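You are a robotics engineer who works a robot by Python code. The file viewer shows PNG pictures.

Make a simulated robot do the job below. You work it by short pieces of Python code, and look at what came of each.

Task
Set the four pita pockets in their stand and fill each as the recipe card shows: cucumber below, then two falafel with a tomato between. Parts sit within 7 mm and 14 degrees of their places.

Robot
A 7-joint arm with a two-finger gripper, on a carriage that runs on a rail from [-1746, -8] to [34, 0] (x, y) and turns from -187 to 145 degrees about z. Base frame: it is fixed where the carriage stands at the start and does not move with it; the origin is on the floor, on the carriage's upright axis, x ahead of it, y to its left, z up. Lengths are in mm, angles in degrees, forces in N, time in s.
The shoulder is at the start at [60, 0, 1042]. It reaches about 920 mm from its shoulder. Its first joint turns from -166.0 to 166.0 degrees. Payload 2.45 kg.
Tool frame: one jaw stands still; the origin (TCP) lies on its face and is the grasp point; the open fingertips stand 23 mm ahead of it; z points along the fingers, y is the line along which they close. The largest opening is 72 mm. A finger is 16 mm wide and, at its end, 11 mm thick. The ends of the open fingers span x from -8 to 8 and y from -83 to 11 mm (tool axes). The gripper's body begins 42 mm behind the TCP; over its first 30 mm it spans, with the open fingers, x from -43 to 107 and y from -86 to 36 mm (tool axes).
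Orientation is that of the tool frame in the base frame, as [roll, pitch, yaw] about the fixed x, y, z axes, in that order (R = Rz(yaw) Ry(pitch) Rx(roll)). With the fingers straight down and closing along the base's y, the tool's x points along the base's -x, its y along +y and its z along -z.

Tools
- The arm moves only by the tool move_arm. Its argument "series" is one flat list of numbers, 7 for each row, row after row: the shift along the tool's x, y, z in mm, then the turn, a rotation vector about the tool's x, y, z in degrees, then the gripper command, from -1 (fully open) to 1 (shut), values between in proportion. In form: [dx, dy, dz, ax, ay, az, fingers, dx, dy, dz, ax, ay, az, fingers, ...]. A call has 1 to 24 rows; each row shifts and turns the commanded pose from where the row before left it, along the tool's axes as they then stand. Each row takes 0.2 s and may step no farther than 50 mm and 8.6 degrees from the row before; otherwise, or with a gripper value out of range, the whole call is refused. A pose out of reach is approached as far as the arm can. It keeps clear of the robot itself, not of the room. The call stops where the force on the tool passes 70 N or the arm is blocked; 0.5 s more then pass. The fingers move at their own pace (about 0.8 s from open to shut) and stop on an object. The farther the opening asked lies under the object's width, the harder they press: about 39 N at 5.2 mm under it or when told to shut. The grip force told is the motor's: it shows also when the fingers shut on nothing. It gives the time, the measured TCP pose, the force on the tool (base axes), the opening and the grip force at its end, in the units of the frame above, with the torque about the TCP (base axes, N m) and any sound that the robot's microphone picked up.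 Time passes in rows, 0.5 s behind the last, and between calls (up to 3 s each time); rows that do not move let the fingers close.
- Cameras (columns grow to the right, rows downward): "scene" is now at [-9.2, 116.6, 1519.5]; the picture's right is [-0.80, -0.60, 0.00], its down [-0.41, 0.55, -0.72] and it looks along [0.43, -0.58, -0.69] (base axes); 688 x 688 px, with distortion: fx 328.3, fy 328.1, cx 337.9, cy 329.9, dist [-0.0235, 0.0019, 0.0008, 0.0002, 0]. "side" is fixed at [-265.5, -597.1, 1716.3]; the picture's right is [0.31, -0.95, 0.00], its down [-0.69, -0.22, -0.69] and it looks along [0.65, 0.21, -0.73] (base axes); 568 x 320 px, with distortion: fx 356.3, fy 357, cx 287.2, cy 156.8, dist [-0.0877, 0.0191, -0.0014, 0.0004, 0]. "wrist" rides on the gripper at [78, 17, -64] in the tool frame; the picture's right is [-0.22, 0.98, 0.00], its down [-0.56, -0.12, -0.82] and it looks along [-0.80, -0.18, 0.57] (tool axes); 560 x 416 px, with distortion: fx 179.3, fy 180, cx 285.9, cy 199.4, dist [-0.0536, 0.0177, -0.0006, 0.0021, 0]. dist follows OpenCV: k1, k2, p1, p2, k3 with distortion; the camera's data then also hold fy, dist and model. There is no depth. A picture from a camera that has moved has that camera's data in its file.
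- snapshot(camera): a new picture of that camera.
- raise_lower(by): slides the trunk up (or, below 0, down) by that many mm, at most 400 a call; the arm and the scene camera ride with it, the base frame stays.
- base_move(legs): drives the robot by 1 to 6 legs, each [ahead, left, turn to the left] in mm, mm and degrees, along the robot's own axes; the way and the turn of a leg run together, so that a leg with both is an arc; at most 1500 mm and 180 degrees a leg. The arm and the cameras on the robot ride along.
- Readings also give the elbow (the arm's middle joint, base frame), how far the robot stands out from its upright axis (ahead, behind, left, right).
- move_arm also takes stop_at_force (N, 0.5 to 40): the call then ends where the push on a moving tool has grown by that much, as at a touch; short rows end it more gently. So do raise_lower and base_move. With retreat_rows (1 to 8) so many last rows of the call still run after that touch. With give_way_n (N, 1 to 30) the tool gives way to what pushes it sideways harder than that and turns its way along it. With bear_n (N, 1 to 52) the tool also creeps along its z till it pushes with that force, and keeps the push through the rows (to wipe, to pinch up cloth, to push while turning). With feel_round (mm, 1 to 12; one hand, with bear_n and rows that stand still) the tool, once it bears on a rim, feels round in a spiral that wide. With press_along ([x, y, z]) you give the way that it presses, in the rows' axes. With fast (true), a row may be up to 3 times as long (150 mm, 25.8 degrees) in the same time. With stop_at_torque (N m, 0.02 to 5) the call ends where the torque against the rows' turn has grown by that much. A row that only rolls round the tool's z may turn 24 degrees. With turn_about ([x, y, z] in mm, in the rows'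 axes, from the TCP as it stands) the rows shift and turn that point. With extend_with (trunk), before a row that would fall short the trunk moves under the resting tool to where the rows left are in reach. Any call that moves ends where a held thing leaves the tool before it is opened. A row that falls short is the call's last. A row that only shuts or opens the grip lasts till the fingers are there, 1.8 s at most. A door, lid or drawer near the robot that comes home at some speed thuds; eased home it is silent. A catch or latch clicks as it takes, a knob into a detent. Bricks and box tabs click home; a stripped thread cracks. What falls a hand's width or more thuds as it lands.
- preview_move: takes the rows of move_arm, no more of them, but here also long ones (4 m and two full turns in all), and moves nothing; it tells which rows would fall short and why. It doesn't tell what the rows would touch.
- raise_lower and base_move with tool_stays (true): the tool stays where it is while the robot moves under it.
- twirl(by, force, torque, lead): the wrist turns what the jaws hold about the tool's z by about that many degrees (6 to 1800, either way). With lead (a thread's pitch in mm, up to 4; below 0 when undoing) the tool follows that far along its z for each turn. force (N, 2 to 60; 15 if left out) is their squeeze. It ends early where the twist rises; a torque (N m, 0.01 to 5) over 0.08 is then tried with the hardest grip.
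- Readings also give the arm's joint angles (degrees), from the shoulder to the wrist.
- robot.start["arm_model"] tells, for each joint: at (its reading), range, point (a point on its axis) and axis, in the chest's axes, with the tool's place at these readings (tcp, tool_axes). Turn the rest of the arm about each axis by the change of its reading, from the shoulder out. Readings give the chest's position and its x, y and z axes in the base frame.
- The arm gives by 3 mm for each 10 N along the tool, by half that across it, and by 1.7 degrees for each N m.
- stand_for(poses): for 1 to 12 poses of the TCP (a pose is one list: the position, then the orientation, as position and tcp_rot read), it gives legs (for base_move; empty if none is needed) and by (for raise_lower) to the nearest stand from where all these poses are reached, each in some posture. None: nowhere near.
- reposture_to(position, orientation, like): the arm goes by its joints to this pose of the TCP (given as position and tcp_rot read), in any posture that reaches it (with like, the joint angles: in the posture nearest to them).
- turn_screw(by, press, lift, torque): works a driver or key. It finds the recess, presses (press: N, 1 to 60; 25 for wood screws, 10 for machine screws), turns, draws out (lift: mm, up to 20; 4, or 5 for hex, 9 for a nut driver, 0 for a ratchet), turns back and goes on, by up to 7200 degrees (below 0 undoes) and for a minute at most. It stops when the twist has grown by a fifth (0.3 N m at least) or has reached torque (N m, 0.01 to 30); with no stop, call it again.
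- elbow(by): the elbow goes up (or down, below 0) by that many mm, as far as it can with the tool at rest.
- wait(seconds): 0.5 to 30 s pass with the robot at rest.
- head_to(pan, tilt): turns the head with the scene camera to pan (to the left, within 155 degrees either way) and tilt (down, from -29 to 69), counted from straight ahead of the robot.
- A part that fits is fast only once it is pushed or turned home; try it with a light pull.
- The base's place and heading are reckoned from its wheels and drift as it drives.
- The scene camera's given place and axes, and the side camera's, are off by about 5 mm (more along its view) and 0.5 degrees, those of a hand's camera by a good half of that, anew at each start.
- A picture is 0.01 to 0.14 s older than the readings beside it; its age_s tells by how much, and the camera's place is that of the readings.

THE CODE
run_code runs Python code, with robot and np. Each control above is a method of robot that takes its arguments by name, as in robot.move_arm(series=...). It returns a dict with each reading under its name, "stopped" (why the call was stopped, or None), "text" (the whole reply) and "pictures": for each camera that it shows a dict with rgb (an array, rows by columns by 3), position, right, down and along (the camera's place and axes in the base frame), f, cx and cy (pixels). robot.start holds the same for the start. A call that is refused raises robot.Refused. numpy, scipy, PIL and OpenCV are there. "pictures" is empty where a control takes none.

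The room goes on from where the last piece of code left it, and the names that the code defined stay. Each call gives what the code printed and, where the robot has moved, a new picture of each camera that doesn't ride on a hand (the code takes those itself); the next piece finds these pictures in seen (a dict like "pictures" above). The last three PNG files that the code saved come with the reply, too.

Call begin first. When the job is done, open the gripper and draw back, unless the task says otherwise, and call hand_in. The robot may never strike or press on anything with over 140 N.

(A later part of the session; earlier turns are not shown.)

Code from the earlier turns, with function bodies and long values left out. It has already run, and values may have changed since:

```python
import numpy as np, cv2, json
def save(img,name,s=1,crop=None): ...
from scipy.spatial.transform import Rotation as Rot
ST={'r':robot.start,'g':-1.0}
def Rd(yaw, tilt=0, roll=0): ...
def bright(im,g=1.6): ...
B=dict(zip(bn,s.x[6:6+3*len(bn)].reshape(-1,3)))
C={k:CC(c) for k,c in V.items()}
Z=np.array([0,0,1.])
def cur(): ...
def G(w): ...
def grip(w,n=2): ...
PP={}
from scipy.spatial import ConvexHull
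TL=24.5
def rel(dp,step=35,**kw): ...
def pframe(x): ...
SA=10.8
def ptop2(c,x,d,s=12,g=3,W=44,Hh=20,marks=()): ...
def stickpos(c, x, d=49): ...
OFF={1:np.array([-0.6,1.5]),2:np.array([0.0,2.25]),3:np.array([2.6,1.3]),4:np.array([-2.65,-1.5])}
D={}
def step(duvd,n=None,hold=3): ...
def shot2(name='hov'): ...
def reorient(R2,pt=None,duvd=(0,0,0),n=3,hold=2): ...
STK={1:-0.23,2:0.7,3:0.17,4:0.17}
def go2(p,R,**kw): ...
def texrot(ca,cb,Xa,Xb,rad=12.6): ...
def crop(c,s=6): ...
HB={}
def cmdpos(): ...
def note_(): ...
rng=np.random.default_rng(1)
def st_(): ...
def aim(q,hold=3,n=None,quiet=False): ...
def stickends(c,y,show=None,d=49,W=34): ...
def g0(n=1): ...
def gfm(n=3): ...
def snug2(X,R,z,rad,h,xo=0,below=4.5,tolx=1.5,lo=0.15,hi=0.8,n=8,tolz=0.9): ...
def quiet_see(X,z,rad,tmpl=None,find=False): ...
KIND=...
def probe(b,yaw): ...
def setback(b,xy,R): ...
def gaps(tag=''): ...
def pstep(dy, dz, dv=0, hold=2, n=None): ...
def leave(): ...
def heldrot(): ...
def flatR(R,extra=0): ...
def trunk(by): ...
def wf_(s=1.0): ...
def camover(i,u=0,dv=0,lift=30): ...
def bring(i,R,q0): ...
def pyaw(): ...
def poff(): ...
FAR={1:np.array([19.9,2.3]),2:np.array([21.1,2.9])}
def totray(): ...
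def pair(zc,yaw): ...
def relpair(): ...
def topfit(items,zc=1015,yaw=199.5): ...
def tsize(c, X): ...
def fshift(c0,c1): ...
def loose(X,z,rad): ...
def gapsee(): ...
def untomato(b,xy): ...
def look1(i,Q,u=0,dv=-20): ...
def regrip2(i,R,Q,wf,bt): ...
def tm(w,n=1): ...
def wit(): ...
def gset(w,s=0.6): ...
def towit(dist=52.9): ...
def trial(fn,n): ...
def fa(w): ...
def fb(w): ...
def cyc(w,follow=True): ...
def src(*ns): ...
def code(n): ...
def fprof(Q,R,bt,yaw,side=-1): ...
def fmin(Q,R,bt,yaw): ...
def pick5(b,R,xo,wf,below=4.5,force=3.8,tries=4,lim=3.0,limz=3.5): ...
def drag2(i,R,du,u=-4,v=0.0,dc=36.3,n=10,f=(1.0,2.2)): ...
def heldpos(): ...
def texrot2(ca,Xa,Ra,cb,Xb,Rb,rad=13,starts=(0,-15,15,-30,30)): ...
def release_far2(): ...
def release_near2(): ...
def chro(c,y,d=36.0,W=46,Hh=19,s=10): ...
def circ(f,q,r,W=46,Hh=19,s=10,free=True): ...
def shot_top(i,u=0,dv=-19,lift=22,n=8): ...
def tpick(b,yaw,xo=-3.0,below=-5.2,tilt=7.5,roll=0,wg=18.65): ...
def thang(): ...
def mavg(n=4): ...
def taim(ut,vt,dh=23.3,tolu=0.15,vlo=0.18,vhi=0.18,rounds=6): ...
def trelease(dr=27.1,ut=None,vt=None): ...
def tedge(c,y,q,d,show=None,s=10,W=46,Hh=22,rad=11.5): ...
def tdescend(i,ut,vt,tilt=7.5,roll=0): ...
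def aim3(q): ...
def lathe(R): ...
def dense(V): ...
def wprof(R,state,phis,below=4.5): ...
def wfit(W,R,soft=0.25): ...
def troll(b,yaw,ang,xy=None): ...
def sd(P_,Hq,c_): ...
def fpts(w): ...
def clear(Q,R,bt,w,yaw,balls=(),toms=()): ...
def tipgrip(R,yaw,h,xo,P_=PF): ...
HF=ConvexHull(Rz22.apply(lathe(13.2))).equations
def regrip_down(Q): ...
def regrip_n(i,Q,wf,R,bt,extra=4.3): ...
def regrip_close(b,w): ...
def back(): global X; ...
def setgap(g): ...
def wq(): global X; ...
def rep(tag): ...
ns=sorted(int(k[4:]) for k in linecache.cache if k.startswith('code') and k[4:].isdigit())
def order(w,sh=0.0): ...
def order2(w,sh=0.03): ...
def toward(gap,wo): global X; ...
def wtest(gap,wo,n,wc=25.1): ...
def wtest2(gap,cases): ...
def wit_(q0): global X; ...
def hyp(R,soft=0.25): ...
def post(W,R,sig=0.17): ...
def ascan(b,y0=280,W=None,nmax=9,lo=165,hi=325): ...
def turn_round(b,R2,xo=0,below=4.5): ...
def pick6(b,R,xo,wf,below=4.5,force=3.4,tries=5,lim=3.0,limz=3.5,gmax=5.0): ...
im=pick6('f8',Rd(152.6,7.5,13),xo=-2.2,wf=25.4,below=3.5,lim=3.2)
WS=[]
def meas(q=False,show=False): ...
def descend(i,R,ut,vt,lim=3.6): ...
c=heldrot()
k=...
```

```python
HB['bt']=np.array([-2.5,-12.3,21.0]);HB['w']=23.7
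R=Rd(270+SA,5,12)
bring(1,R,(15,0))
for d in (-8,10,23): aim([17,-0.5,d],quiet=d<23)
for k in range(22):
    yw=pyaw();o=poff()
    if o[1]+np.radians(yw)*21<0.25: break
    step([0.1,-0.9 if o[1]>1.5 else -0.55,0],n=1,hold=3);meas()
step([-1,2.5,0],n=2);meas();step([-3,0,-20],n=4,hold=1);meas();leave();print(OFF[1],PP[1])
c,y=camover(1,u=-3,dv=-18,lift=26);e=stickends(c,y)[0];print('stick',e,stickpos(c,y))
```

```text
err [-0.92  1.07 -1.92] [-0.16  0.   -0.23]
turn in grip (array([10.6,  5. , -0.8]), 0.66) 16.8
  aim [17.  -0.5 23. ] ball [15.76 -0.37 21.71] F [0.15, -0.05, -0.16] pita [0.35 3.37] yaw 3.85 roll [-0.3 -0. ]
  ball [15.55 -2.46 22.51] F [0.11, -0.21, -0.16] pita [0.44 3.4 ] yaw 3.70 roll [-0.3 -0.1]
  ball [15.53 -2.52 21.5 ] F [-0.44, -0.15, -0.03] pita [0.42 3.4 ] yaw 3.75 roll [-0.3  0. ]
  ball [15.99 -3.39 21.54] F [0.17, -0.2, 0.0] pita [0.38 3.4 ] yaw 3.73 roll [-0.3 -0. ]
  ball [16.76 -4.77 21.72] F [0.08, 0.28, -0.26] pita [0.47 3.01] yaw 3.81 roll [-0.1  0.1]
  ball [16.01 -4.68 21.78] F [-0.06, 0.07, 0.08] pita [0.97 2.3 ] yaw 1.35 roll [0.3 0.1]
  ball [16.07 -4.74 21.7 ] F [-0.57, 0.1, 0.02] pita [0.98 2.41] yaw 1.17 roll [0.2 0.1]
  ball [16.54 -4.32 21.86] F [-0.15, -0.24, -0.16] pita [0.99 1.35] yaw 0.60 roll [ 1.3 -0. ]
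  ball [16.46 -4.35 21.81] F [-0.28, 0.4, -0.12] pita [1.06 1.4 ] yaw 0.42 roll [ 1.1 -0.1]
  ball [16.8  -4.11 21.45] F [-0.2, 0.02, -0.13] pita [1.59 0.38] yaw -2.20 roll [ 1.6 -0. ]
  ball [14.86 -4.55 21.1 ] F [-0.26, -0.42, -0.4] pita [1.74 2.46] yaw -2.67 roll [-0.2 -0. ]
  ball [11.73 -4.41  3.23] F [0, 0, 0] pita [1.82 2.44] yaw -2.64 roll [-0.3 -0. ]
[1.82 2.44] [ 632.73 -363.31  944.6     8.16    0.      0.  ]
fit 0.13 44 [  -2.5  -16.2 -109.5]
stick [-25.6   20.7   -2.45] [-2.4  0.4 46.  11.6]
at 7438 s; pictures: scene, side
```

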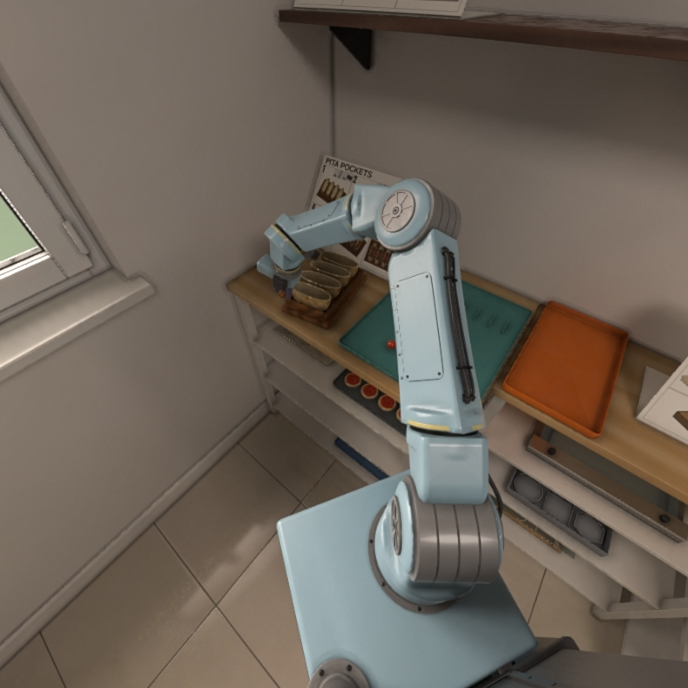

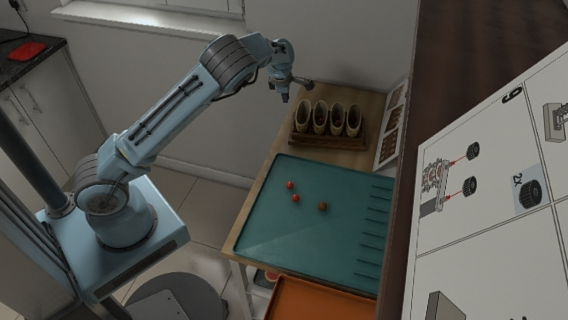

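```python
def recentre(i,u,sg,goal,d=31,tilt=1.0,roll=0,n=20):
    R=Rd(270+PP[i][3],tilt,roll);bring(i,R,(u,0))
    for dd in (-8,10,23,d): aim([u,sg*0.8,dd],quiet=dd<d)
    for k in range(n):
        yw=pyaw();o=poff();rl=(D['x'][4]-(D['y'][4] if i<4 else 0))+0.3
        e=o[1]+np.radians(yw)*u+np.radians(rl)*68;print('   at u',round(e,2))
        if sg*(e-goal)>-0.3 or abs(rl)>2.5: break
        step([0,sg*0.7,0],n=1,hold=3);meas()
    step([0,-sg*2.5,0],n=2);meas();step([0,0,-22],n=4,hold=1);meas();leave();print(OFF[i],PP[i])
recentre(1,-19,-1,0.6)
```

```text
turn in grip (array([12. ,  4.7, -1.3]), 0.7) 16.6
  aim [-19.   -0.8  31. ] ball [-18.47  -1.17  30.26] F [0.06, 0.31, -0.01] pita [1.79 2.43] yaw -2.59 roll [-0.3  0. ]
   at u 3.27
  ball [-18.84  -2.63  30.2 ] F [0.08, 0.14, -0.24] pita [1.78 2.5 ] yaw -2.69 roll [-0.3 -0. ]
   at u 3.39
  ball [-18.81  -2.56  30.17] F [-0.1, -0.18, -0.12] pita [1.79 2.49] yaw -2.67 roll [-0.4 -0. ]
   at u 3.29
  ball [-19.11  -3.62  30.19] F [0.6, 0.08, -0.38] pita [1.69 2.41] yaw -2.08 roll [-0.3 -0. ]
   at u 3.15
  ball [-18.48  -3.75  30.24] F [0.0, 0.08, -0.43] pita [1.44 2.06] yaw -0.70 roll [-0.2 -0. ]
   at u 2.44
  ball [-18.48  -3.65  30.26] F [-0.06, -0.33, 0.07] pita [1.42 1.98] yaw -0.68 roll [-0.3  0. ]
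   at u 2.24
  ball [-17.92  -3.77  30.23] F [-0.2, -0.18, -0.38] pita [1.19 1.71] yaw 0.95 roll [-0.3 -0. ]
   at u 1.39
  ball [-17.97  -3.59  30.33] F [0.0, 0.01, 0.17] pita [0.66 0.98] yaw 3.50 roll [0. 0.]
   at u 0.2
  ball [-17.88  -1.07  29.7 ] F [-0.15, 0.0, -0.41] pita [0.64 1.21] yaw 3.65 roll [-0.3  0. ]
  ball [-18.35  -1.08   8.17] F [0, 0, 0] pita [0.64 1.29] yaw 3.53 roll [-0.2  0. ]
[0.64 1.29] [ 631.79 -364.65  944.6    14.33    0.      0.  ]
at 7457 s; pictures: scene, side
```

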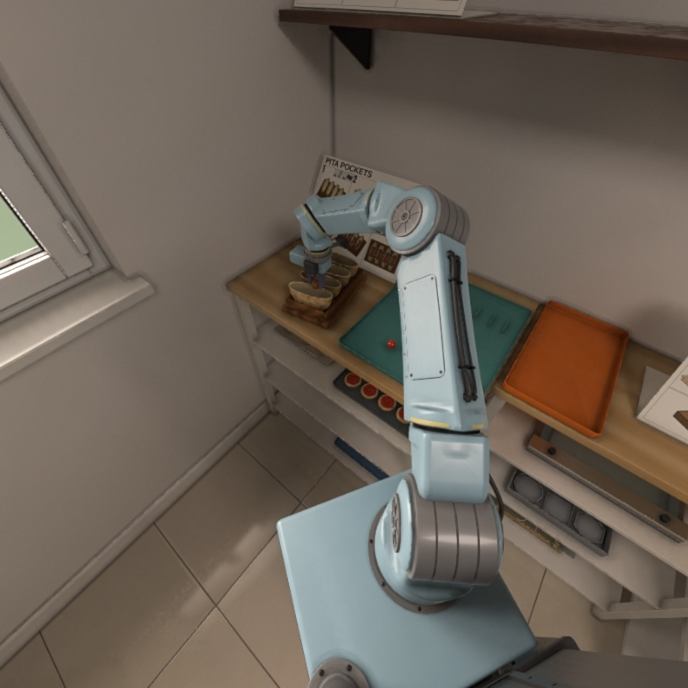

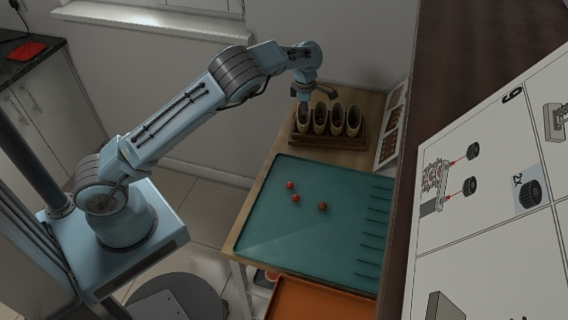

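```python
recentre(1,15,-1,0.2,tilt=3,roll=10,d=32)
c,y=camover(1,u=-3,dv=-18,lift=26);e=stickends(c,y)[0];print('stick',e,stickpos(c,y));save(ptop2(c,y,49,marks=[(0,0)]),'a.png')
```

```text
turn in grip (array([11.4,  4.8, -0.8]), 0.67) 16.6
  aim [15.  -0.8 32. ] ball [14.9  -1.07 32.37] F [0.26, 0.23, -0.05] pita [0.65 1.17] yaw 3.49 roll [-0.3  0. ]
   at u 2.11
  ball [14.97 -1.11 32.22] F [0.15, -0.1, -0.17] pita [0.6  1.17] yaw 3.50 roll [-0.3  0. ]
   at u 2.08
  ball [14.41 -2.33 32.31] F [-0.45, -0.25, 0.36] pita [0.63 1.15] yaw 3.47 roll [-0.3  0. ]
   at u 2.11
  ball [14.92 -3.4  32.31] F [-0.15, -0.01, -0.14] pita [0.61 1.23] yaw 3.41 roll [-0.2  0. ]
   at u 2.19
  ball [14.87 -3.44 32.26] F [-0.12, -0.19, -0.25] pita [0.64 1.28] yaw 3.47 roll [-0.2  0. ]
   at u 2.29
  ball [14.02 -3.59 32.33] F [-0.09, 0.18, 0.05] pita [0.66 1.15] yaw 3.22 roll [-0.2 -0. ]
   at u 2.13
  ball [13.91 -3.47 31.29] F [-0.15, -0.01, -0.34] pita [1.33 0.68] yaw 1.01 roll [-0.2 -0. ]
   at u 1.05
  ball [14.59 -3.11 31.48] F [-0.14, -0.16, -0.17] pita [ 1.21 -0.46] yaw 0.59 roll [ 0.7 -0.1]
   at u 0.86
  ball [13.35 -3.16 32.53] F [-0.38, 0.11, -0.2] pita [ 1.68 -0.46] yaw -0.91 roll [0.8 0. ]
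   at u 0.6
  ball [13.87 -2.52 32.66] F [-0.18, 0.01, 0.16] pita [ 1.67 -1.72] yaw -1.88 roll [ 1.9 -0.1]
   at u 0.37
  ball [12.51 -2.45 32.63] F [-0.21, -0.17, -0.29] pita [1.96 0.37] yaw -1.94 roll [-0.3 -0. ]
  ball [14.23 -2.68 10.65] F [0, 0, 0] pita [1.89 0.35] yaw -1.88 roll [-0.3 -0.1]
[1.89 0.35] [ 633.19 -365.35  944.6     8.92    0.      0.  ]
   err [ 2.23 -0.03  0.51] [-0.04 -0.04  0.06]
fit 0.12 43 [  -3.1  -17.3 -110. ]
stick [-25.6   20.9   -2.35] [-2.4  1.6 46.   9.6]
at 7479 s; pictures: scene, side, a.png
```

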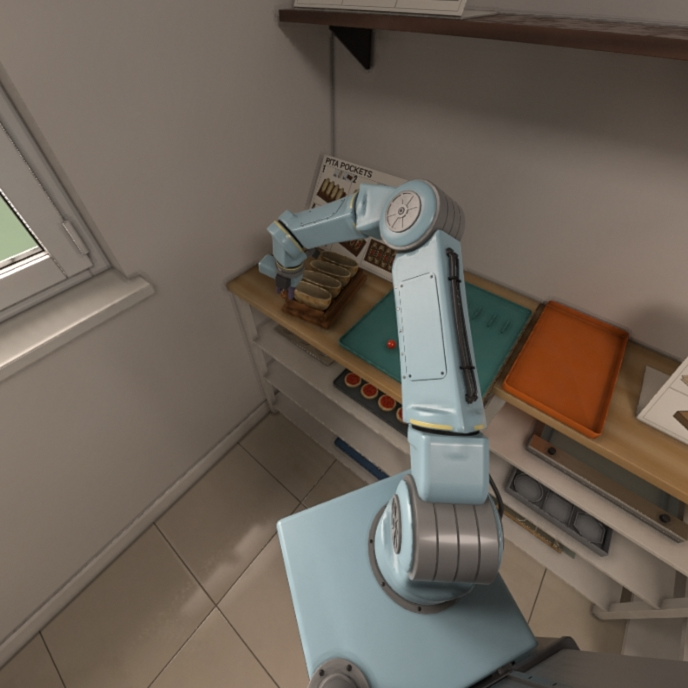

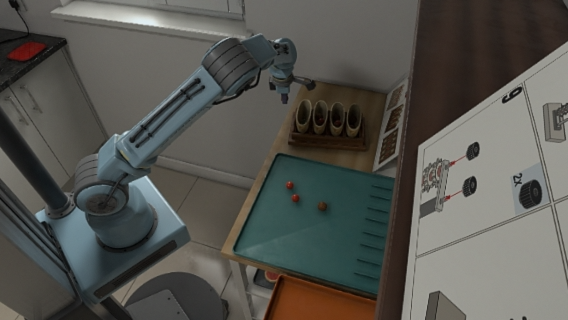

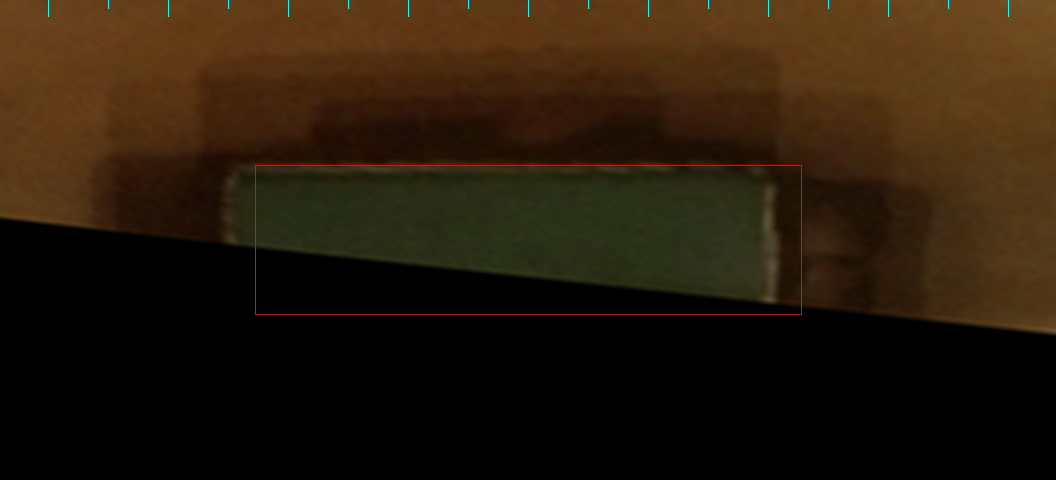

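```python
R=Rd(270+PP[1][3],7.5,3)
c,y,e=drag2(1,R,2.7,u=-3,f=(0.8,1.6))
save(ptop2(c,y,49,marks=[(0,0)]),'a.png'); print(y, OFF[1], PP[1])
```

```text
turn in grip (array([12.8,  4.5, -1.5]), 0.68) 16.7
  aim [-3.06  0.   33.  ] ball [-2.77  0.72 32.  ] F [-0.29, -0.22, -0.53] pita [1.8  0.37] yaw -1.85 roll [-0.3 -0.1]
  ball [-2.78  0.79 36.41] F [-0.05, -0.03, -0.15] pita [1.82 0.34] yaw -1.82 roll [-0.2 -0.1]
  ball [-3.68  0.07 37.34] F [0.36, 0.05, 0.17] pita [1.82 0.44] yaw -1.92 roll [-0.2 -0.1]
  ball [-3.27  0.28 37.31] F [0.03, -0.58, -0.12] pita [1.82 0.44] yaw -1.92 roll [-0.3 -0.1]
  ball [-3.25  0.29 37.29] F [-0.19, -0.26, 0.03] pita [1.85 0.44] yaw -1.91 roll [-0.2 -0.1]
  ball [-3.25  0.31 37.3 ] F [-0.07, -0.12, -0.37] pita [1.82 0.43] yaw -1.89 roll [-0.3 -0.1]
  ball [-2.76 -0.22 37.56] F [-0.16, 0.54, 1.73] pita [1.8  0.27] yaw -1.88 roll [-0.2 -0.2]
  ball [-2.43 -1.05 37.43] F [-0.12, 0.2, 0.72] pita [1.82 0.26] yaw -1.81 roll [-0.2 -0.2]
  ball [-1.46 -0.49 37.63] F [-0.74, -0.26, 2.46] pita [2.05 0.4 ] yaw -1.79 roll [-0.3 -0.1]
  ball [-0.3   0.48 37.42] F [-0.47, -0.11, 0.58] pita [1.97 0.32] yaw -1.83 roll [-0.3 -0.1]
turn in grip (array([13.1,  4.5, -1.7]), 0.7) 16.4
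fit 0.13 56 [  -3.   -18.4 -119.1]
stick [-23.6   22.9   -0.35] [-0.3 -0.1 46.2 13.8]
[ 632.97 -365.12  945.26    9.51    0.05   -0.01] [1.97 0.27] [ 633.29 -365.41  944.6     9.03    0.      0.  ]
at 7506 s; pictures: scene, side, a.png
```

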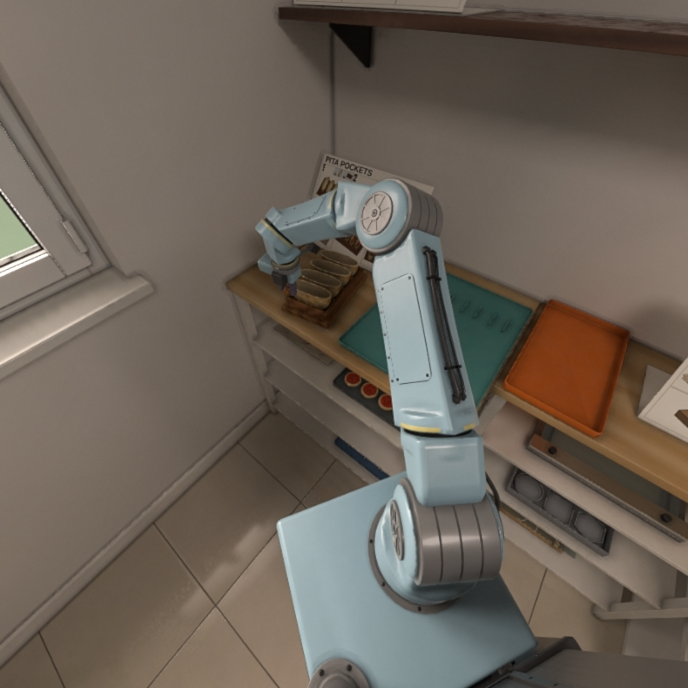

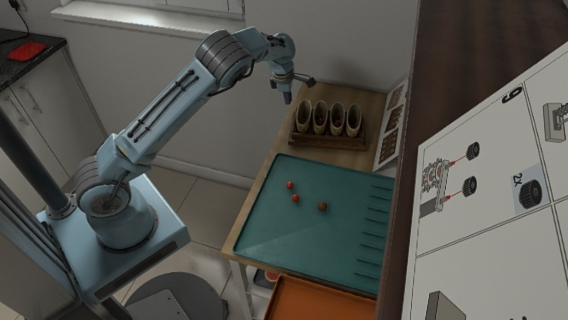

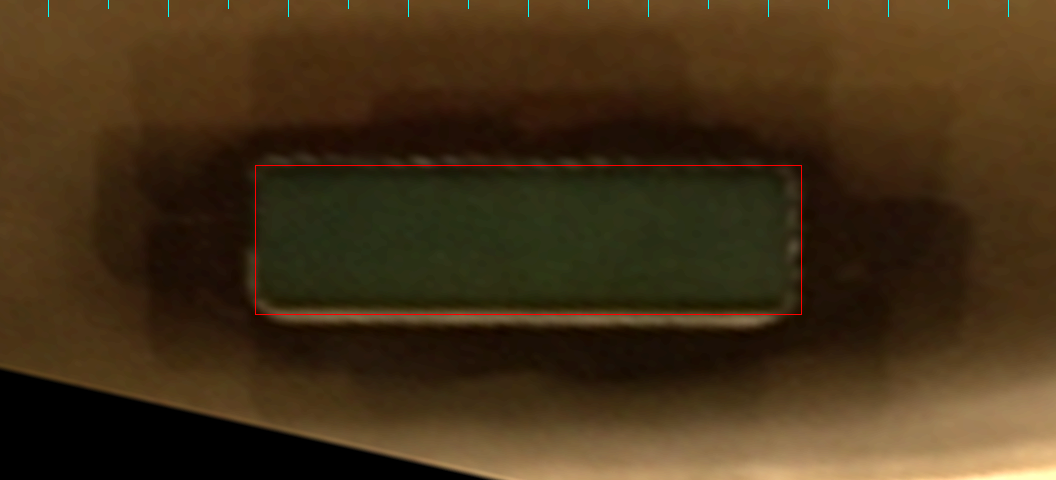

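```python
STK[1]=-0.35
V0=lathe(13.2);EQ=np.unique(np.round(ConvexHull(V0).equations,4),axis=0)
def facet(Rb,dirn):
    n=EQ[:,:3]@Rb.T;k=np.argmax(n@dirn);return round(float(np.degrees(np.arccos(np.clip(n[k]@dirn,-1,1)))),1),round(float(-2*EQ[k,3]),2)
def gripw(Rb,R):
    t=V0@Rb.T@R;k=np.argmax(t[:,1]);o=np.argsort(-t[:,1])[:3];return round(2*t[k,1],2),np.round(t[o],1).tolist()
Rp=HB['Rpick'];print(HB['rt'],HB['rot2'])
for st in (32.1,-32.1,61.9,-61.9,90):
    Rb=Rot.from_euler('yz',[st,175.1],degrees=True).as_matrix()
    Rt_=Rot.from_rotvec(np.radians(HB['rot2'])).as_matrix()@Rot.from_rotvec(np.radians(HB['rt'])).as_matrix()@Rp.T@Rb
    print(st,'pick',gripw(Rb,Rp),'now',facet(Rt_,np.array([0,1.,0])),'pole in tool',Rt_[:,2].round(2))
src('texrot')
```

```text
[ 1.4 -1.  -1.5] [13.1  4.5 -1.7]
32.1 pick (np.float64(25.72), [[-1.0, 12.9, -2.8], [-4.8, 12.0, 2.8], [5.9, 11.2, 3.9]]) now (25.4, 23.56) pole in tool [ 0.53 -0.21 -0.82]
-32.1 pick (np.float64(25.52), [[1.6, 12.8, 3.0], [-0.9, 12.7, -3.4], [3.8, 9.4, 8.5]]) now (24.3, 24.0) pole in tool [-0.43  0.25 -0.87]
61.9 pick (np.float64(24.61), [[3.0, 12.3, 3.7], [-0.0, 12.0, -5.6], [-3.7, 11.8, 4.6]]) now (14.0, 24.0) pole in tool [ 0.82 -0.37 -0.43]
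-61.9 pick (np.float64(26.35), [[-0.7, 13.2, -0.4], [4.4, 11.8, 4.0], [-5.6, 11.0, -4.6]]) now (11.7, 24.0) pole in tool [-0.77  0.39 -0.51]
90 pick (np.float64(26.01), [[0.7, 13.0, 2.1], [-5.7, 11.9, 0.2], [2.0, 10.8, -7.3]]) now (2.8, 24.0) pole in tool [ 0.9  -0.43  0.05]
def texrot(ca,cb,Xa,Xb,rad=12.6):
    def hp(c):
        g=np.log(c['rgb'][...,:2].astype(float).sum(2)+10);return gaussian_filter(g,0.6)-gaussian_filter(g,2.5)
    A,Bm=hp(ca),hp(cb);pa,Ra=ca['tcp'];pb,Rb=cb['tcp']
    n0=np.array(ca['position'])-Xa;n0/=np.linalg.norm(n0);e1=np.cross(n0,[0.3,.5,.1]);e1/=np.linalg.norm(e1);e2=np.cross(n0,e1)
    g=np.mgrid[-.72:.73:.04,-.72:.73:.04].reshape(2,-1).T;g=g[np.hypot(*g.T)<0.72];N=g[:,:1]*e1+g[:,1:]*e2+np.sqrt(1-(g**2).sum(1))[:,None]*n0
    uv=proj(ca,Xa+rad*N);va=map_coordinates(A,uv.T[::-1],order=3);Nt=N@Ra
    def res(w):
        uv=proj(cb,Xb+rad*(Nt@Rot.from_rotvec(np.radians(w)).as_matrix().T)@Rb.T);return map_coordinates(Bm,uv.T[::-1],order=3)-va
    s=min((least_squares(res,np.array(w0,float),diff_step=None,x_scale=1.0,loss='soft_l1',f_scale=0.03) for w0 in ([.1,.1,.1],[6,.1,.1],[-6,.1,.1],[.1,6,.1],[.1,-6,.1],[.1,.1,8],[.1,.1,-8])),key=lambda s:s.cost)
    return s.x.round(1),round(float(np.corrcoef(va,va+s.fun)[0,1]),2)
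at 7506 s; pictures: none, as the robot has not moved
```

```python
totray();trunk(ST['r']['trunk travel left (down, up)'][1]-16)
ca,cb=setback('f8',(405,-500),Rd(262))
W8_={};W8_[262]=probe('f8',262)
W8_=ascan('f8',262,W8_,nmax=6,lo=200,hi=320)
```

```text
set down [ -0.4 -11.1  18.1] [ 405.  -500.3  876.3] (array([2.3, 5.2, 1.6]), 0.77)
  yaw 262 width 23.55 before [  0.4 -13.9  19.7] after [ -0.1 -12.3  19.7]
  yaw 217 width 24.97 before [ -0.1 -13.7  20.6] after [ -0.4 -13.   20.6]
  yaw 234 width 24.15 before [ -0.1 -13.6  20.4] after [ -0.6 -12.4  20.4]
  yaw 229 width 24.11 before [  0.7 -13.8  19.9] after [ -0.7 -12.8  19.9]
  yaw 237 width 23.64 before [  0.1 -13.2  19.7] after [  0.3 -12.5  19.8]
  yaw 265 width 23.77 before [ -1.1 -13.6  20.1] after [ -1.6 -12.7  20.2]
  yaw 294 width 24.09 before [  0.6 -13.2  20.1] after [ -0.6 -12.4  20.1]
f8 state 90 flat 83 P(state) [0. 0. 0. 1.] [(0, 90, np.float64(0.68)), (32.1, 175, np.float64(0.78)), (61.9, 50, np.float64(0.88)), (90, 83, np.float64(0.2))] [ 398.9 -496.1  876.3]
at 7573 s; pictures: scene, side
```

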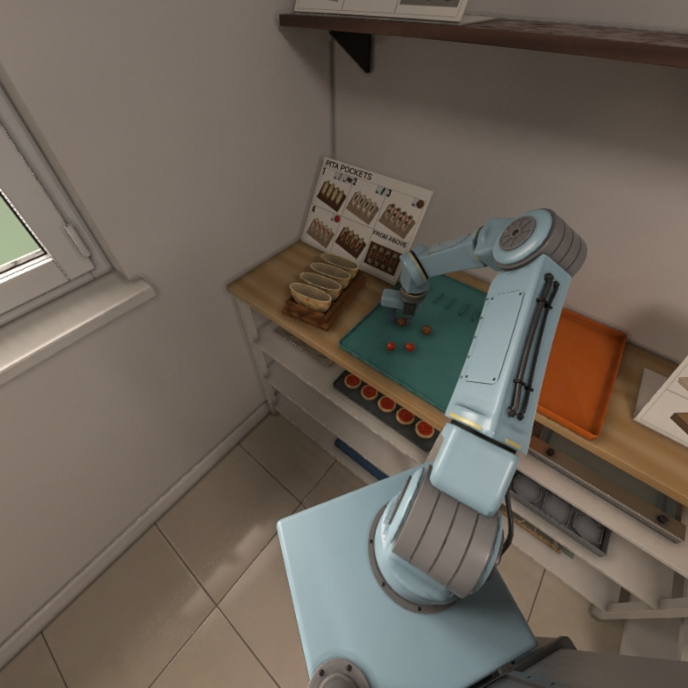

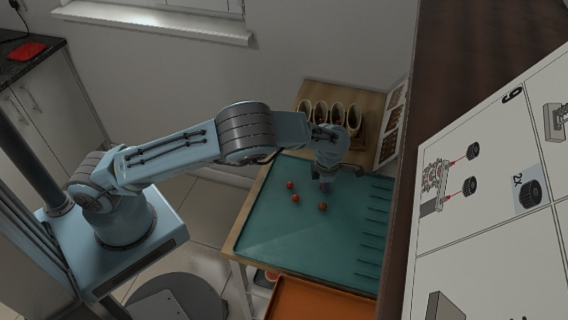

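```python
yw=9.0
def hull90(flatdeg):
    Rb=Rot.from_euler('yz',[90,flatdeg+90],degrees=True).as_matrix();return ConvexHull(V0@Rb.T).equations
HF0=HF.copy()
res=[]
for ps in (-5.6,-3):
  for roll in (9,12,15):
    for tilt in (5,7.5,10):
      for xo in (-3,-2,-1,0,1):
        R_=Rd(270+yw+ps,tilt,roll);w_=24.0*np.cos(np.radians(roll))+8.5*np.sin(np.radians(roll));bt=np.array([xo,-w_/2-0.4,TL-5.0])
        a=clear((20.7,2.0,37.1),R_,bt,w_+3.7,yw);res.append((min(a.values()),ps,roll,tilt,xo,round(float(w_),1),a))
res.sort(key=lambda t:-t[0])
for roll in (9,12,15):
    for r_ in [r_ for r_ in res if r_[2]==roll][:4]:print(r_)
HF=hull90(22.5);res=[]
for ps in (5.6,3):
  for roll in (0,3):
    for tilt in (4,6.5,9):
      for xo in (-4,-3,-2,-1,0):
        R_=Rd(270+yw+ps,tilt,roll);w_=24.0+8.5*np.sin(np.radians(roll));bt=np.array([xo,-w_/2-0.4,TL-2.5])
        a=clear((-21.3,2.0,37.1),R_,bt,w_+3.8,yw,balls=[(20.7,2.0,37.1)]);b_=clear((-22.3,2.0,37.1),R_,bt,w_+3.8,yw);res.append((min(b_.values()),ps,roll,tilt,xo,a['movobj'],b_))
res.sort(key=lambda t:-t[0])
for roll in (0,3):
    for r_ in [r_ for r_ in res if r_[2]==roll][:5]:print(r_)
HF=HF0
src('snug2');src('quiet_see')
```

```text
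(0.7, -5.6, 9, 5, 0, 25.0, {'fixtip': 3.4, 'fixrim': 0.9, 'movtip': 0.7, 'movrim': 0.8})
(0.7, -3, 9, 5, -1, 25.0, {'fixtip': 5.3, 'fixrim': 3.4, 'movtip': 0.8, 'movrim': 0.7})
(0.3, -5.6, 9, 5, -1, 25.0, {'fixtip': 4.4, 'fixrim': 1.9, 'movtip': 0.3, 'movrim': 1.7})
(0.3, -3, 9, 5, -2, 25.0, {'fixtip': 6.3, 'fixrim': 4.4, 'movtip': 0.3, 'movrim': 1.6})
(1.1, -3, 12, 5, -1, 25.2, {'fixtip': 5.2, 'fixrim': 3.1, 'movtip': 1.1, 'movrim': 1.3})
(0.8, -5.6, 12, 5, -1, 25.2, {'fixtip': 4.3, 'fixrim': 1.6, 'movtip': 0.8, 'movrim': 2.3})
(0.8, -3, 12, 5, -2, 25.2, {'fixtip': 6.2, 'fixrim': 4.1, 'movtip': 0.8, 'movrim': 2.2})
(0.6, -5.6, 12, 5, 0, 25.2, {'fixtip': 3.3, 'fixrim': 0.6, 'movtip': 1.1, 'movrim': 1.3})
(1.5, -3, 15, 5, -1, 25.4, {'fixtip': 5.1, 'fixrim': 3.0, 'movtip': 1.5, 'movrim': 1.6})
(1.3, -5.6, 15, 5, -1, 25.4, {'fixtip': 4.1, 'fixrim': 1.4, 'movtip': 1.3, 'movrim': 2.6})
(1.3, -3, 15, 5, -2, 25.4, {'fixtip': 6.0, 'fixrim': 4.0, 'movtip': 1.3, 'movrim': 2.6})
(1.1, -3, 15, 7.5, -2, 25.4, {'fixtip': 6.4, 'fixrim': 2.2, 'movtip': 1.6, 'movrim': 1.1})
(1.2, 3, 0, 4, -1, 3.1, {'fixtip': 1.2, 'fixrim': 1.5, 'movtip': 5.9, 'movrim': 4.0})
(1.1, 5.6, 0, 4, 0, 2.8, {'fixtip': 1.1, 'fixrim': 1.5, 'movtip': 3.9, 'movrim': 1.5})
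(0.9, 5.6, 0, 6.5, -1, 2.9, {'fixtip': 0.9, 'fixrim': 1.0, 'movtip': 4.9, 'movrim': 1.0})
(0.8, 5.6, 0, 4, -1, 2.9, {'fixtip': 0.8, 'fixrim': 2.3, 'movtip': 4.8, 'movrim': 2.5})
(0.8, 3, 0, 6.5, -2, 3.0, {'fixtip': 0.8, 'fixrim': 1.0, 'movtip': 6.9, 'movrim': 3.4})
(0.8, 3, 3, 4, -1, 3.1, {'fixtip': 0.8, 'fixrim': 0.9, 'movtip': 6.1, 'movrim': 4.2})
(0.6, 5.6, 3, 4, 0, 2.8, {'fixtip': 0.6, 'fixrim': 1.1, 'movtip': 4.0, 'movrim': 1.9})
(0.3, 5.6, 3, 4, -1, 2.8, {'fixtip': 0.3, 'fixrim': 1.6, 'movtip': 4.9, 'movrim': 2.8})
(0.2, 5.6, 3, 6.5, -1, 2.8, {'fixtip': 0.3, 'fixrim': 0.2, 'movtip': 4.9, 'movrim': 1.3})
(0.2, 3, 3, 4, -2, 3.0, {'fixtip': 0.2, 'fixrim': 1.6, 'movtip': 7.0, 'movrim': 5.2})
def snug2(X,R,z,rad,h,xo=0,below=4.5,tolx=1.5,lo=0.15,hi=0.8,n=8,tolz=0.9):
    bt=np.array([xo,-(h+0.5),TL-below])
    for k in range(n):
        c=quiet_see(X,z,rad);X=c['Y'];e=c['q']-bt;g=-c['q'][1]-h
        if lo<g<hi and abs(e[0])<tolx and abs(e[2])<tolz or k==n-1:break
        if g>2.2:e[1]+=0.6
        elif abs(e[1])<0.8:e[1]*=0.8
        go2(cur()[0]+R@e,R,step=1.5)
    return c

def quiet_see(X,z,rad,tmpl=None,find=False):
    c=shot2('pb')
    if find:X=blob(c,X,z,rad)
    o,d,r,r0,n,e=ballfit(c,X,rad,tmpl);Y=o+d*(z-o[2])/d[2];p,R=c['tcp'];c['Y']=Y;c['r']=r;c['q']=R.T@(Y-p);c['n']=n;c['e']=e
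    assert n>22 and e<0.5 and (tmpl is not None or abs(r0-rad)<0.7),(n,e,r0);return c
at 7573 s; pictures: none, as the robot has not moved
```

```python
ZS={0:876.3,32:876.04,62:875.55,90:875.33}
def lie(b,st): KIND['f']['z']=ZS[st];B[b][2]=ZS[st];HB['st']=st
def square(b,yaw,asked=21.8):
    K=KIND[b[0]];R=Rd(yaw);turn_round(b,R);c0=snug2(B[b],R,K['z'],K['rad'],12.4,lo=0.1,hi=0.9)
    ST['g']=G(asked);g0(5);gf=gfm(4);c1=quiet_see(c0['Y'],K['z'],K['rad']);ST['g']=G(K['wo']);g0(3);c2=quiet_see(c0['Y'],K['z'],K['rad']);B[b]=c2['Y'];wf=asked+gf/7.5
    print('  square',yaw,'width %.2f'%wf,'turn',texrot(c0,c1,c0['Y'],c1['Y'],13)[0],texrot(c1,c2,c1['Y'],c2['Y'],13)[0],c1['q'].round(2));return wf
lie('f8',90)
w=square('f8',237)
assert 23.8<w<24.35
im=pick6('f8',Rd(237,5.5,13),xo=-1.0,wf=25.25,below=5.0,force=4.0,lim=3.0,gmax=5.5);save(im,'a.png')
```

```text
square 237 width 23.72 turn [-0.5  0.4 -1.7] [ 0.3 -0.1  1.2] [ -0.07 -11.97  19.87]
Traceback (most recent call last):
  File "code445", line 9, in <module>
    assert 23.8<w<24.35
           ^^^^^^^^^^^^
AssertionError
at 7583 s; pictures: scene, side
```

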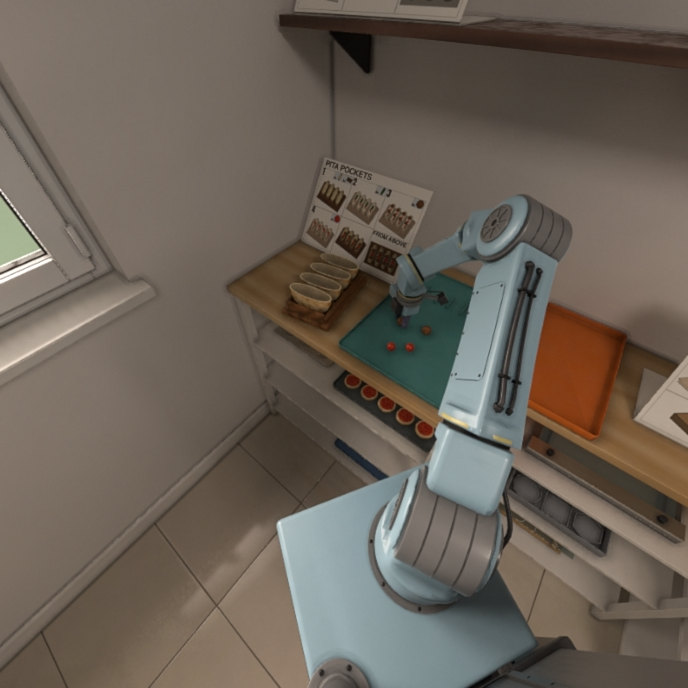

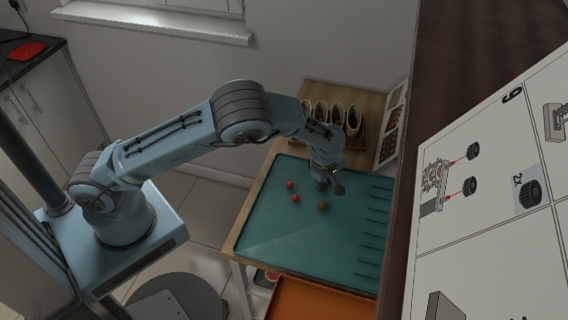

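```python
SQ={237:w}
for y_ in (208,264,292,322): SQ[y_]=square('f8',y_)
g=np.arange(0,181,7.5);print(g)
for st in (0,32.1,61.9,90): print(st,wprof(13.2,st,g,3.5).round(1))
```

```text
square 208 width 24.74 turn [-0.8 -0.9 -1.6] [0.8 0.7 1.4] [ -1.19 -12.53  19.66]
  square 264 width 23.58 turn [-1.  -0.3 -3.2] [1.  0.6 2. ] [ -1.41 -11.67  19.58]
  square 292 width 23.80 turn [-0.2 -0.8 -0.1] [0.7 0.2 0.3] [ -1.03 -12.    20.48]
  square 322 width 24.69 turn [-1.   0.5 -1.2] [0.6 0.2 0.4] [ -0.77 -12.69  20.17]
[  0.    7.5  15.   22.5  30.   37.5  45.   52.5  60.   67.5  75.   82.5  90.   97.5 105.  112.5 120.  127.5 135.  142.5 150.  157.5 165.  172.5 180. ]
0 [23.6 24.6 25.3 25.5 25.3 24.6 23.6 24.6 25.3 25.5 25.3 24.6 23.6 24.6 25.3 25.5 25.3 24.6 23.6 24.6 25.3 25.5 25.3 24.6 23.6]
32.1 [23.6 24.9 25.8 26.3 26.4 25.9 25.1 24.7 25.3 25.5 25.5 25.3 24.5 25.3 25.5 25.5 25.3 24.7 25.1 25.9 26.4 26.3 25.8 24.9 23.6]
61.9 [23.6 24.7 25.5 25.8 25.7 25.8 26.2 26.2 25.8 25.5 25.6 25.6 25.5 25.6 25.6 25.5 25.8 26.2 26.2 25.8 25.7 25.8 25.5 24.7 23.6]
90 [23.6 24.2 24.5 24.4 24.3 25.  25.4 25.3 25.2 26.  26.3 26.1 25.5 26.1 26.3 26.  25.2 25.3 25.4 25.  24.3 24.4 24.5 24.2 23.6]
at 7619 s; pictures: scene, side
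```

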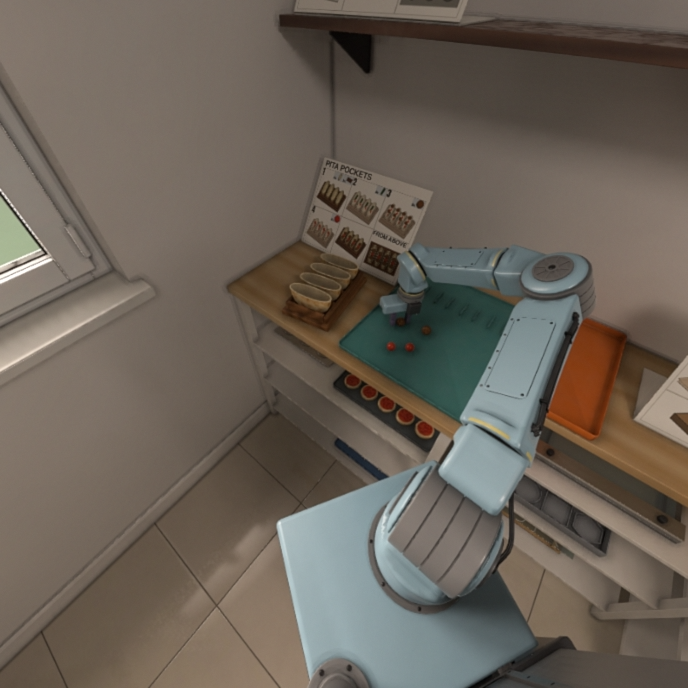

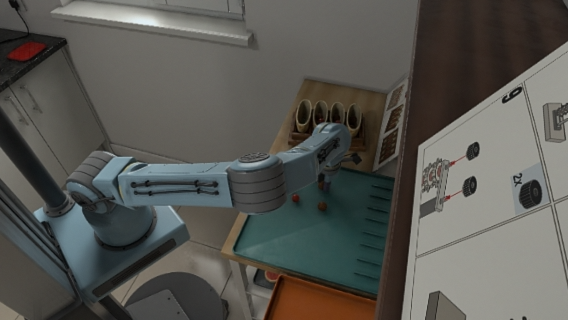

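```python
w=square('f8',236.5)
im=pick6('f8',Rd(236.5,5.5,13),xo=-1.0,wf=25.15,below=5.0,force=4.0,lim=3.0,gmax=5.5);save(im,'a.png')
def aimloop(ut,vt,dh,tolu=0.2,vlo=0.45,vhi=0.5,tries=60,verbose=False):
    sg=np.sign(vt)
    if D.get('Rn') is None:D['Rn']=cur()[1]
    good=lambda: abs(D['tx'][0]-ut)<tolu and -vlo<(D['tx'][1]-vt)*sg<vhi
    bias=np.zeros(2);at=lambda:poff()[1]+np.radians(pyaw())*ut;a0=at();g0_=ST['r']['grasp_force']
    for k in range(tries):
        if good():return k
        e=np.array([ut,vt])-D['tx'][:2];bias=np.clip(0.6*bias+0.3*e,-.6,.6);dz=rng.normal(0,0.25,2)+bias
        q=np.array([ut+dz[0],vt+np.clip(dz[1]*sg,-.8,.4)*sg,dh+rng.uniform(-.4,.3)])
        if k%3==2:
            R2=D['Rn']@Rot.from_euler('xyz',rng.uniform(-1,1,3)*[0.4,0.7,0.7],degrees=True).as_matrix()
            reorient(R2,pt=HB['bt'],duvd=q-np.mean(D['ks'][-10:],0)-cmdpos(),n=2);meas(q=True);note_()
        else: aim(q,hold=2,quiet=not verbose)
        if abs(at()-a0)>(0.8 if D['i']<4 else 1.6): print('  ball',D['tx'].round(2),st_());raise Exception('pita pushed')
    raise Exception('no hit')
def land2(ut,vt,dc,rounds=5,up=7.5,tolu=.17,vlo=.35,vhi=.35):
    good=lambda:abs(D['tx'][0]-ut)<0.3 and -0.55<(D['tx'][1]-vt)<0.55
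    for r_ in range(rounds):
        if D['tx'][2]>dc-up+1.5: trunk(min(D['tx'][2]-dc+up,ST['r']['trunk travel left (down, up)'][1]-1));meas(q=True)
        k=aimloop(ut,vt,dc-up,tolu=tolu,vlo=vlo,vhi=vhi)
        trunk(-max(1.0,dc-D['tx'][2]-1.3));meas()
        if not good():print('  jumped');continue
        trunk(-max(1.0,dc-D['tx'][2]))
        for m in range(4):
            wf_(0.8);meas(q=True)
            if D['F'][2]>0.4 or not good():break
            trunk(1.0);trunk(-1.35)
        print('down after',k,D['tx'].round(2),st_(),'gf',gfm(3).round(1))
        if good() and D['F'][2]>0.4:return True
        if good(): raise Exception('no contact')
    raise Exception('not landed')
def descend(i,R,ut,vt,lim=3.6,dl=29):
    zt=pframe(PP[i])[1].T@R[:,2];zt=zt/zt[2]
    path=lambda d:np.array([ut,vt,dl])+(d-dl)*np.array([zt[0]*0.4,0,1])-[0,np.sign(vt)*0.5*(d<dl),0]
    c=bring(i,R,path(-40)[:2]);assert np.abs(HB['rot2']).max()<lim
    for d in (-8,8,20,dl-3,dl): aim(path(d),quiet=d<dl)
print(ST['r']['joint angles'],ST['r']['elbow'],ST['r']['trunk travel left (down, up)'])
```

```text
square 236.5 width 24.12 turn [-2.9  0.  -2.7] [3.  0.2 3.9] [  0.31 -11.62  20.04]
gf 6.4 width 25.48 25.0 before [ -1.31 -13.33  19.56] [ 0.  -0.1  0.1] held [ -0.36 -12.71  19.63] [-1.  -0.2 -0.5] total [-0.8 -0.4 -0.6] 0.9
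   let go [ -0.46 -13.25  19.75] (array([-0.8, -0.6, -0.2]), 0.93)
gf 1.7 width 25.17 25.7 before [ -0.92 -13.57  19.48] [-0.1 -0.6  0.5] held [ -1.09 -13.42  19.43] [ 0.5  0.1 -0.8] total [ 0.4 -0.5 -0.3] 0.92
   let go [ -1.16 -13.49  19.44] (array([-0. , -1.1, -0.6]), 0.94)
gf 3.0 width 25.04 25.7 before [ -1.15 -13.49  19.44] [ 0.1 -1.1 -0.5] held [ -1.11 -13.36  19.45] [ 0.8 -0.3 -0.1] total [ 0.8 -1.5 -0.3] 0.91
bt [ -1.11 -13.33  19.45]
[62.6, 64.4, 57.6, 106.6, -100.8, 55.4, -62.6] [96.1, -406.2, 1247.3] [-573.0, 17.0]
at 7647 s; pictures: scene, side, a.png
```

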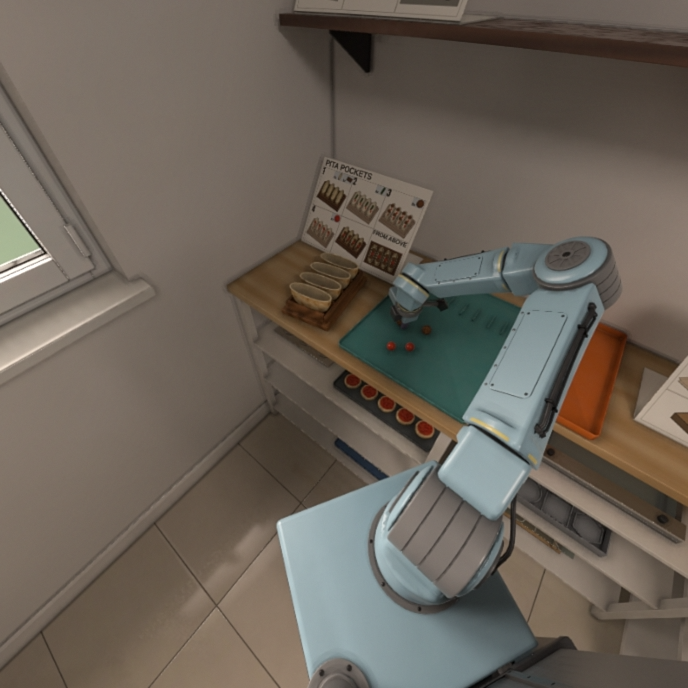

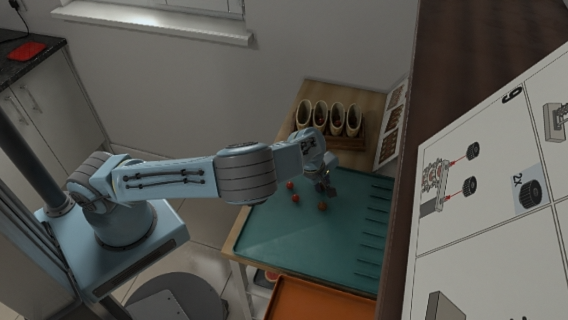

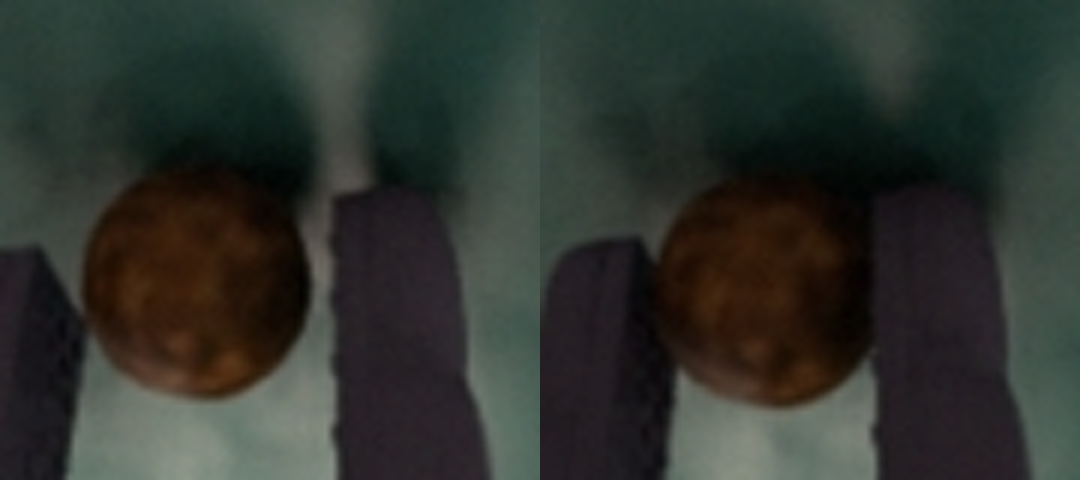

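```python
HB['rot']=0.5*(HB['rot']+HB['rt']);HB['w']=25.55
rel(10*Z,step=5,q=True);rel(60*Z,q=True)
r=robot.elbow(by=70);ST['r']=r;ST['P']=max(ST['P'],1.0);print(r['joint angles'],r['elbow'])
trunk(ST['r']['trunk travel left (down, up)'][1]-16)
i=1;R=flatR(Rd(270+PP[i][3]-4.5,5.5,13))
ut=STK[i]+21.15;WS.clear()
descend(i,R,ut,1.9)
land2(ut,2.0,37.0)
print(clear(D['tx'],C['hov']['tcp'][1],HB['bt'],29.3,D['x'][3]),ST['r']['trunk travel left (down, up)'],WS[-1],gfm(3))
```

```text
[50.5, 44.6, 36.7, 106.2, -63.3, 36.7, -77.1] [154.2, -331.4, 1357.2]
   err [2.01 0.27 0.63] [-0.04  0.03  0.02]
turn in grip (array([-0.2, -0.2, -0. ]), 0.93) 3.4
  aim [20.8  1.9 29. ] ball [21.43  2.17 28.75] F [-0.02, -0.43, -0.23] pita [2.01 0.2 ] yaw -1.60 roll [-0.4 -0. ]
  ball [20.85  2.35 35.39] F [0, 0, 0] pita [1.91 0.31] yaw -1.77 roll [-0.2 -0.1]
down after 6 [20.83  2.26 37.06] F [0.23, -0.32, 0.66] pita [1.86 0.23] yaw -1.83 roll [-0.3 -0.1] gf 3.3
{'fixtip': 4.4, 'fixrim': 1.2, 'movtip': 1.2, 'movrim': 1.4} [-565.0, 25.0] 25.7 3.133333333333333
at 7672 s; pictures: scene, side
```

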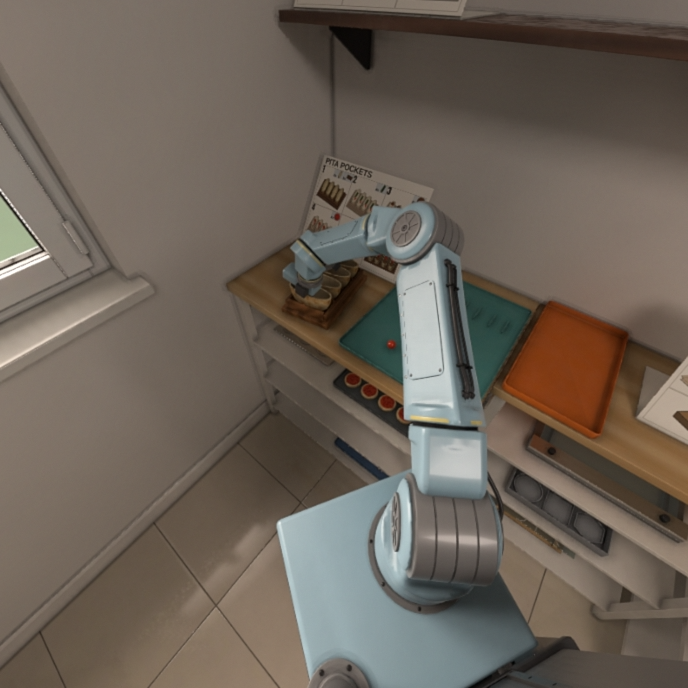

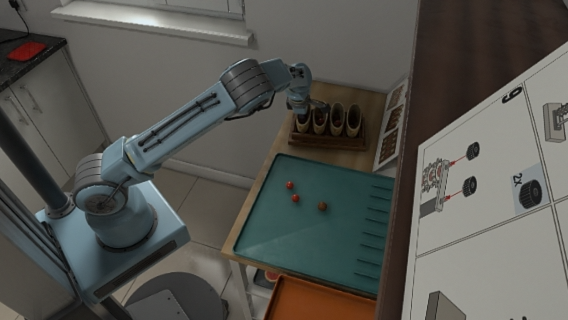

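```python
def release_far3(op=3.8):
    HB['rest']=D['tx'].copy();w=HB['w']+op
    t0=ST['r']['time'];ST['g']=G(w);g0(1);print('dt',round(ST['r']['time']-t0,2));wf_(0.5);gaps('open')
    pstep(1.3,-0.35);e=gaps('away')
    for k in range(4):
        if -e[1]<1.15: pstep(0.45,-0.12);e=gaps('away')
    trunk(5.0);gaps('lift');trunk(min(11,ST['r']['trunk travel left (down, up)'][1]-0.5));gaps('lift')
    step([-2,0,-12],n=3,hold=1);gaps('up');step([-3,0,-20],n=4,hold=1);gaps('up');leave()
def lookat(i,Qs,d=37.0,R=None):
    p,R0=cur();go2(p+[-10,8,0],R if R is not None else Rd(270+PP[i][3],7.5,0))
    c=shot_top(i,n=5);f=chro(c,c['y'],d=d)[0];out=[circ(f,Q,13.2)[0] for Q in Qs];print('seen',out,'stick',stickends(c,c['y'])[0])
    return c,out,ptop2(c,c['y'],d,s=10,marks=[(*Q,13.2) for Q in Qs])
release_far3()
FAR[1]=HB['rest'][:2].copy()
c,o,im=lookat(1,[FAR[1]]);save(im,'a.png')
```

```text
dt 0.7
  open gap fixed 0.01 moving 3.79  x -0.12 z 0.01 F [-0.08, 0.19, -0.16] pita [1.84 0.32] yaw -1.78 roll [-0.3 -0.1]
  away gap fixed 1.81 moving 1.99  x -0.15 z 0.19 F [0.13, 0.21, -0.1] pita [2.05 0.29] yaw -1.82 roll [-0.3 -0.1]
  lift gap fixed 0.78 moving 3.02  x -0.56 z 4.00 F [0, 0, 0] pita [1.94 0.29] yaw -1.74 roll [-0.3 -0.1]
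  lift gap fixed -1.62 moving 5.42  x -1.74 z 15.14 F [0, 0, 0] pita [1.97 0.27] yaw -1.67 roll [-0.3 -0.1]
  up gap fixed -2.13 moving 5.93  x -3.32 z 29.22 F [0, 0, 0] pita [2.04 0.28] yaw -1.80 roll [-0.2 -0.1]
  up gap fixed -5.29 moving 9.09  x -5.83 z 47.33 F [0, 0, 0] pita [2.01 0.29] yaw -1.79 roll [-0.4 -0.2]
fit 0.14 56 [   0.9  -17.9 -116.3]
seen [array([20.2 ,  2.22, 13.4 ])] stick [-23.8   7.   -8.4]
at 7683 s; pictures: scene, side, a.png
```

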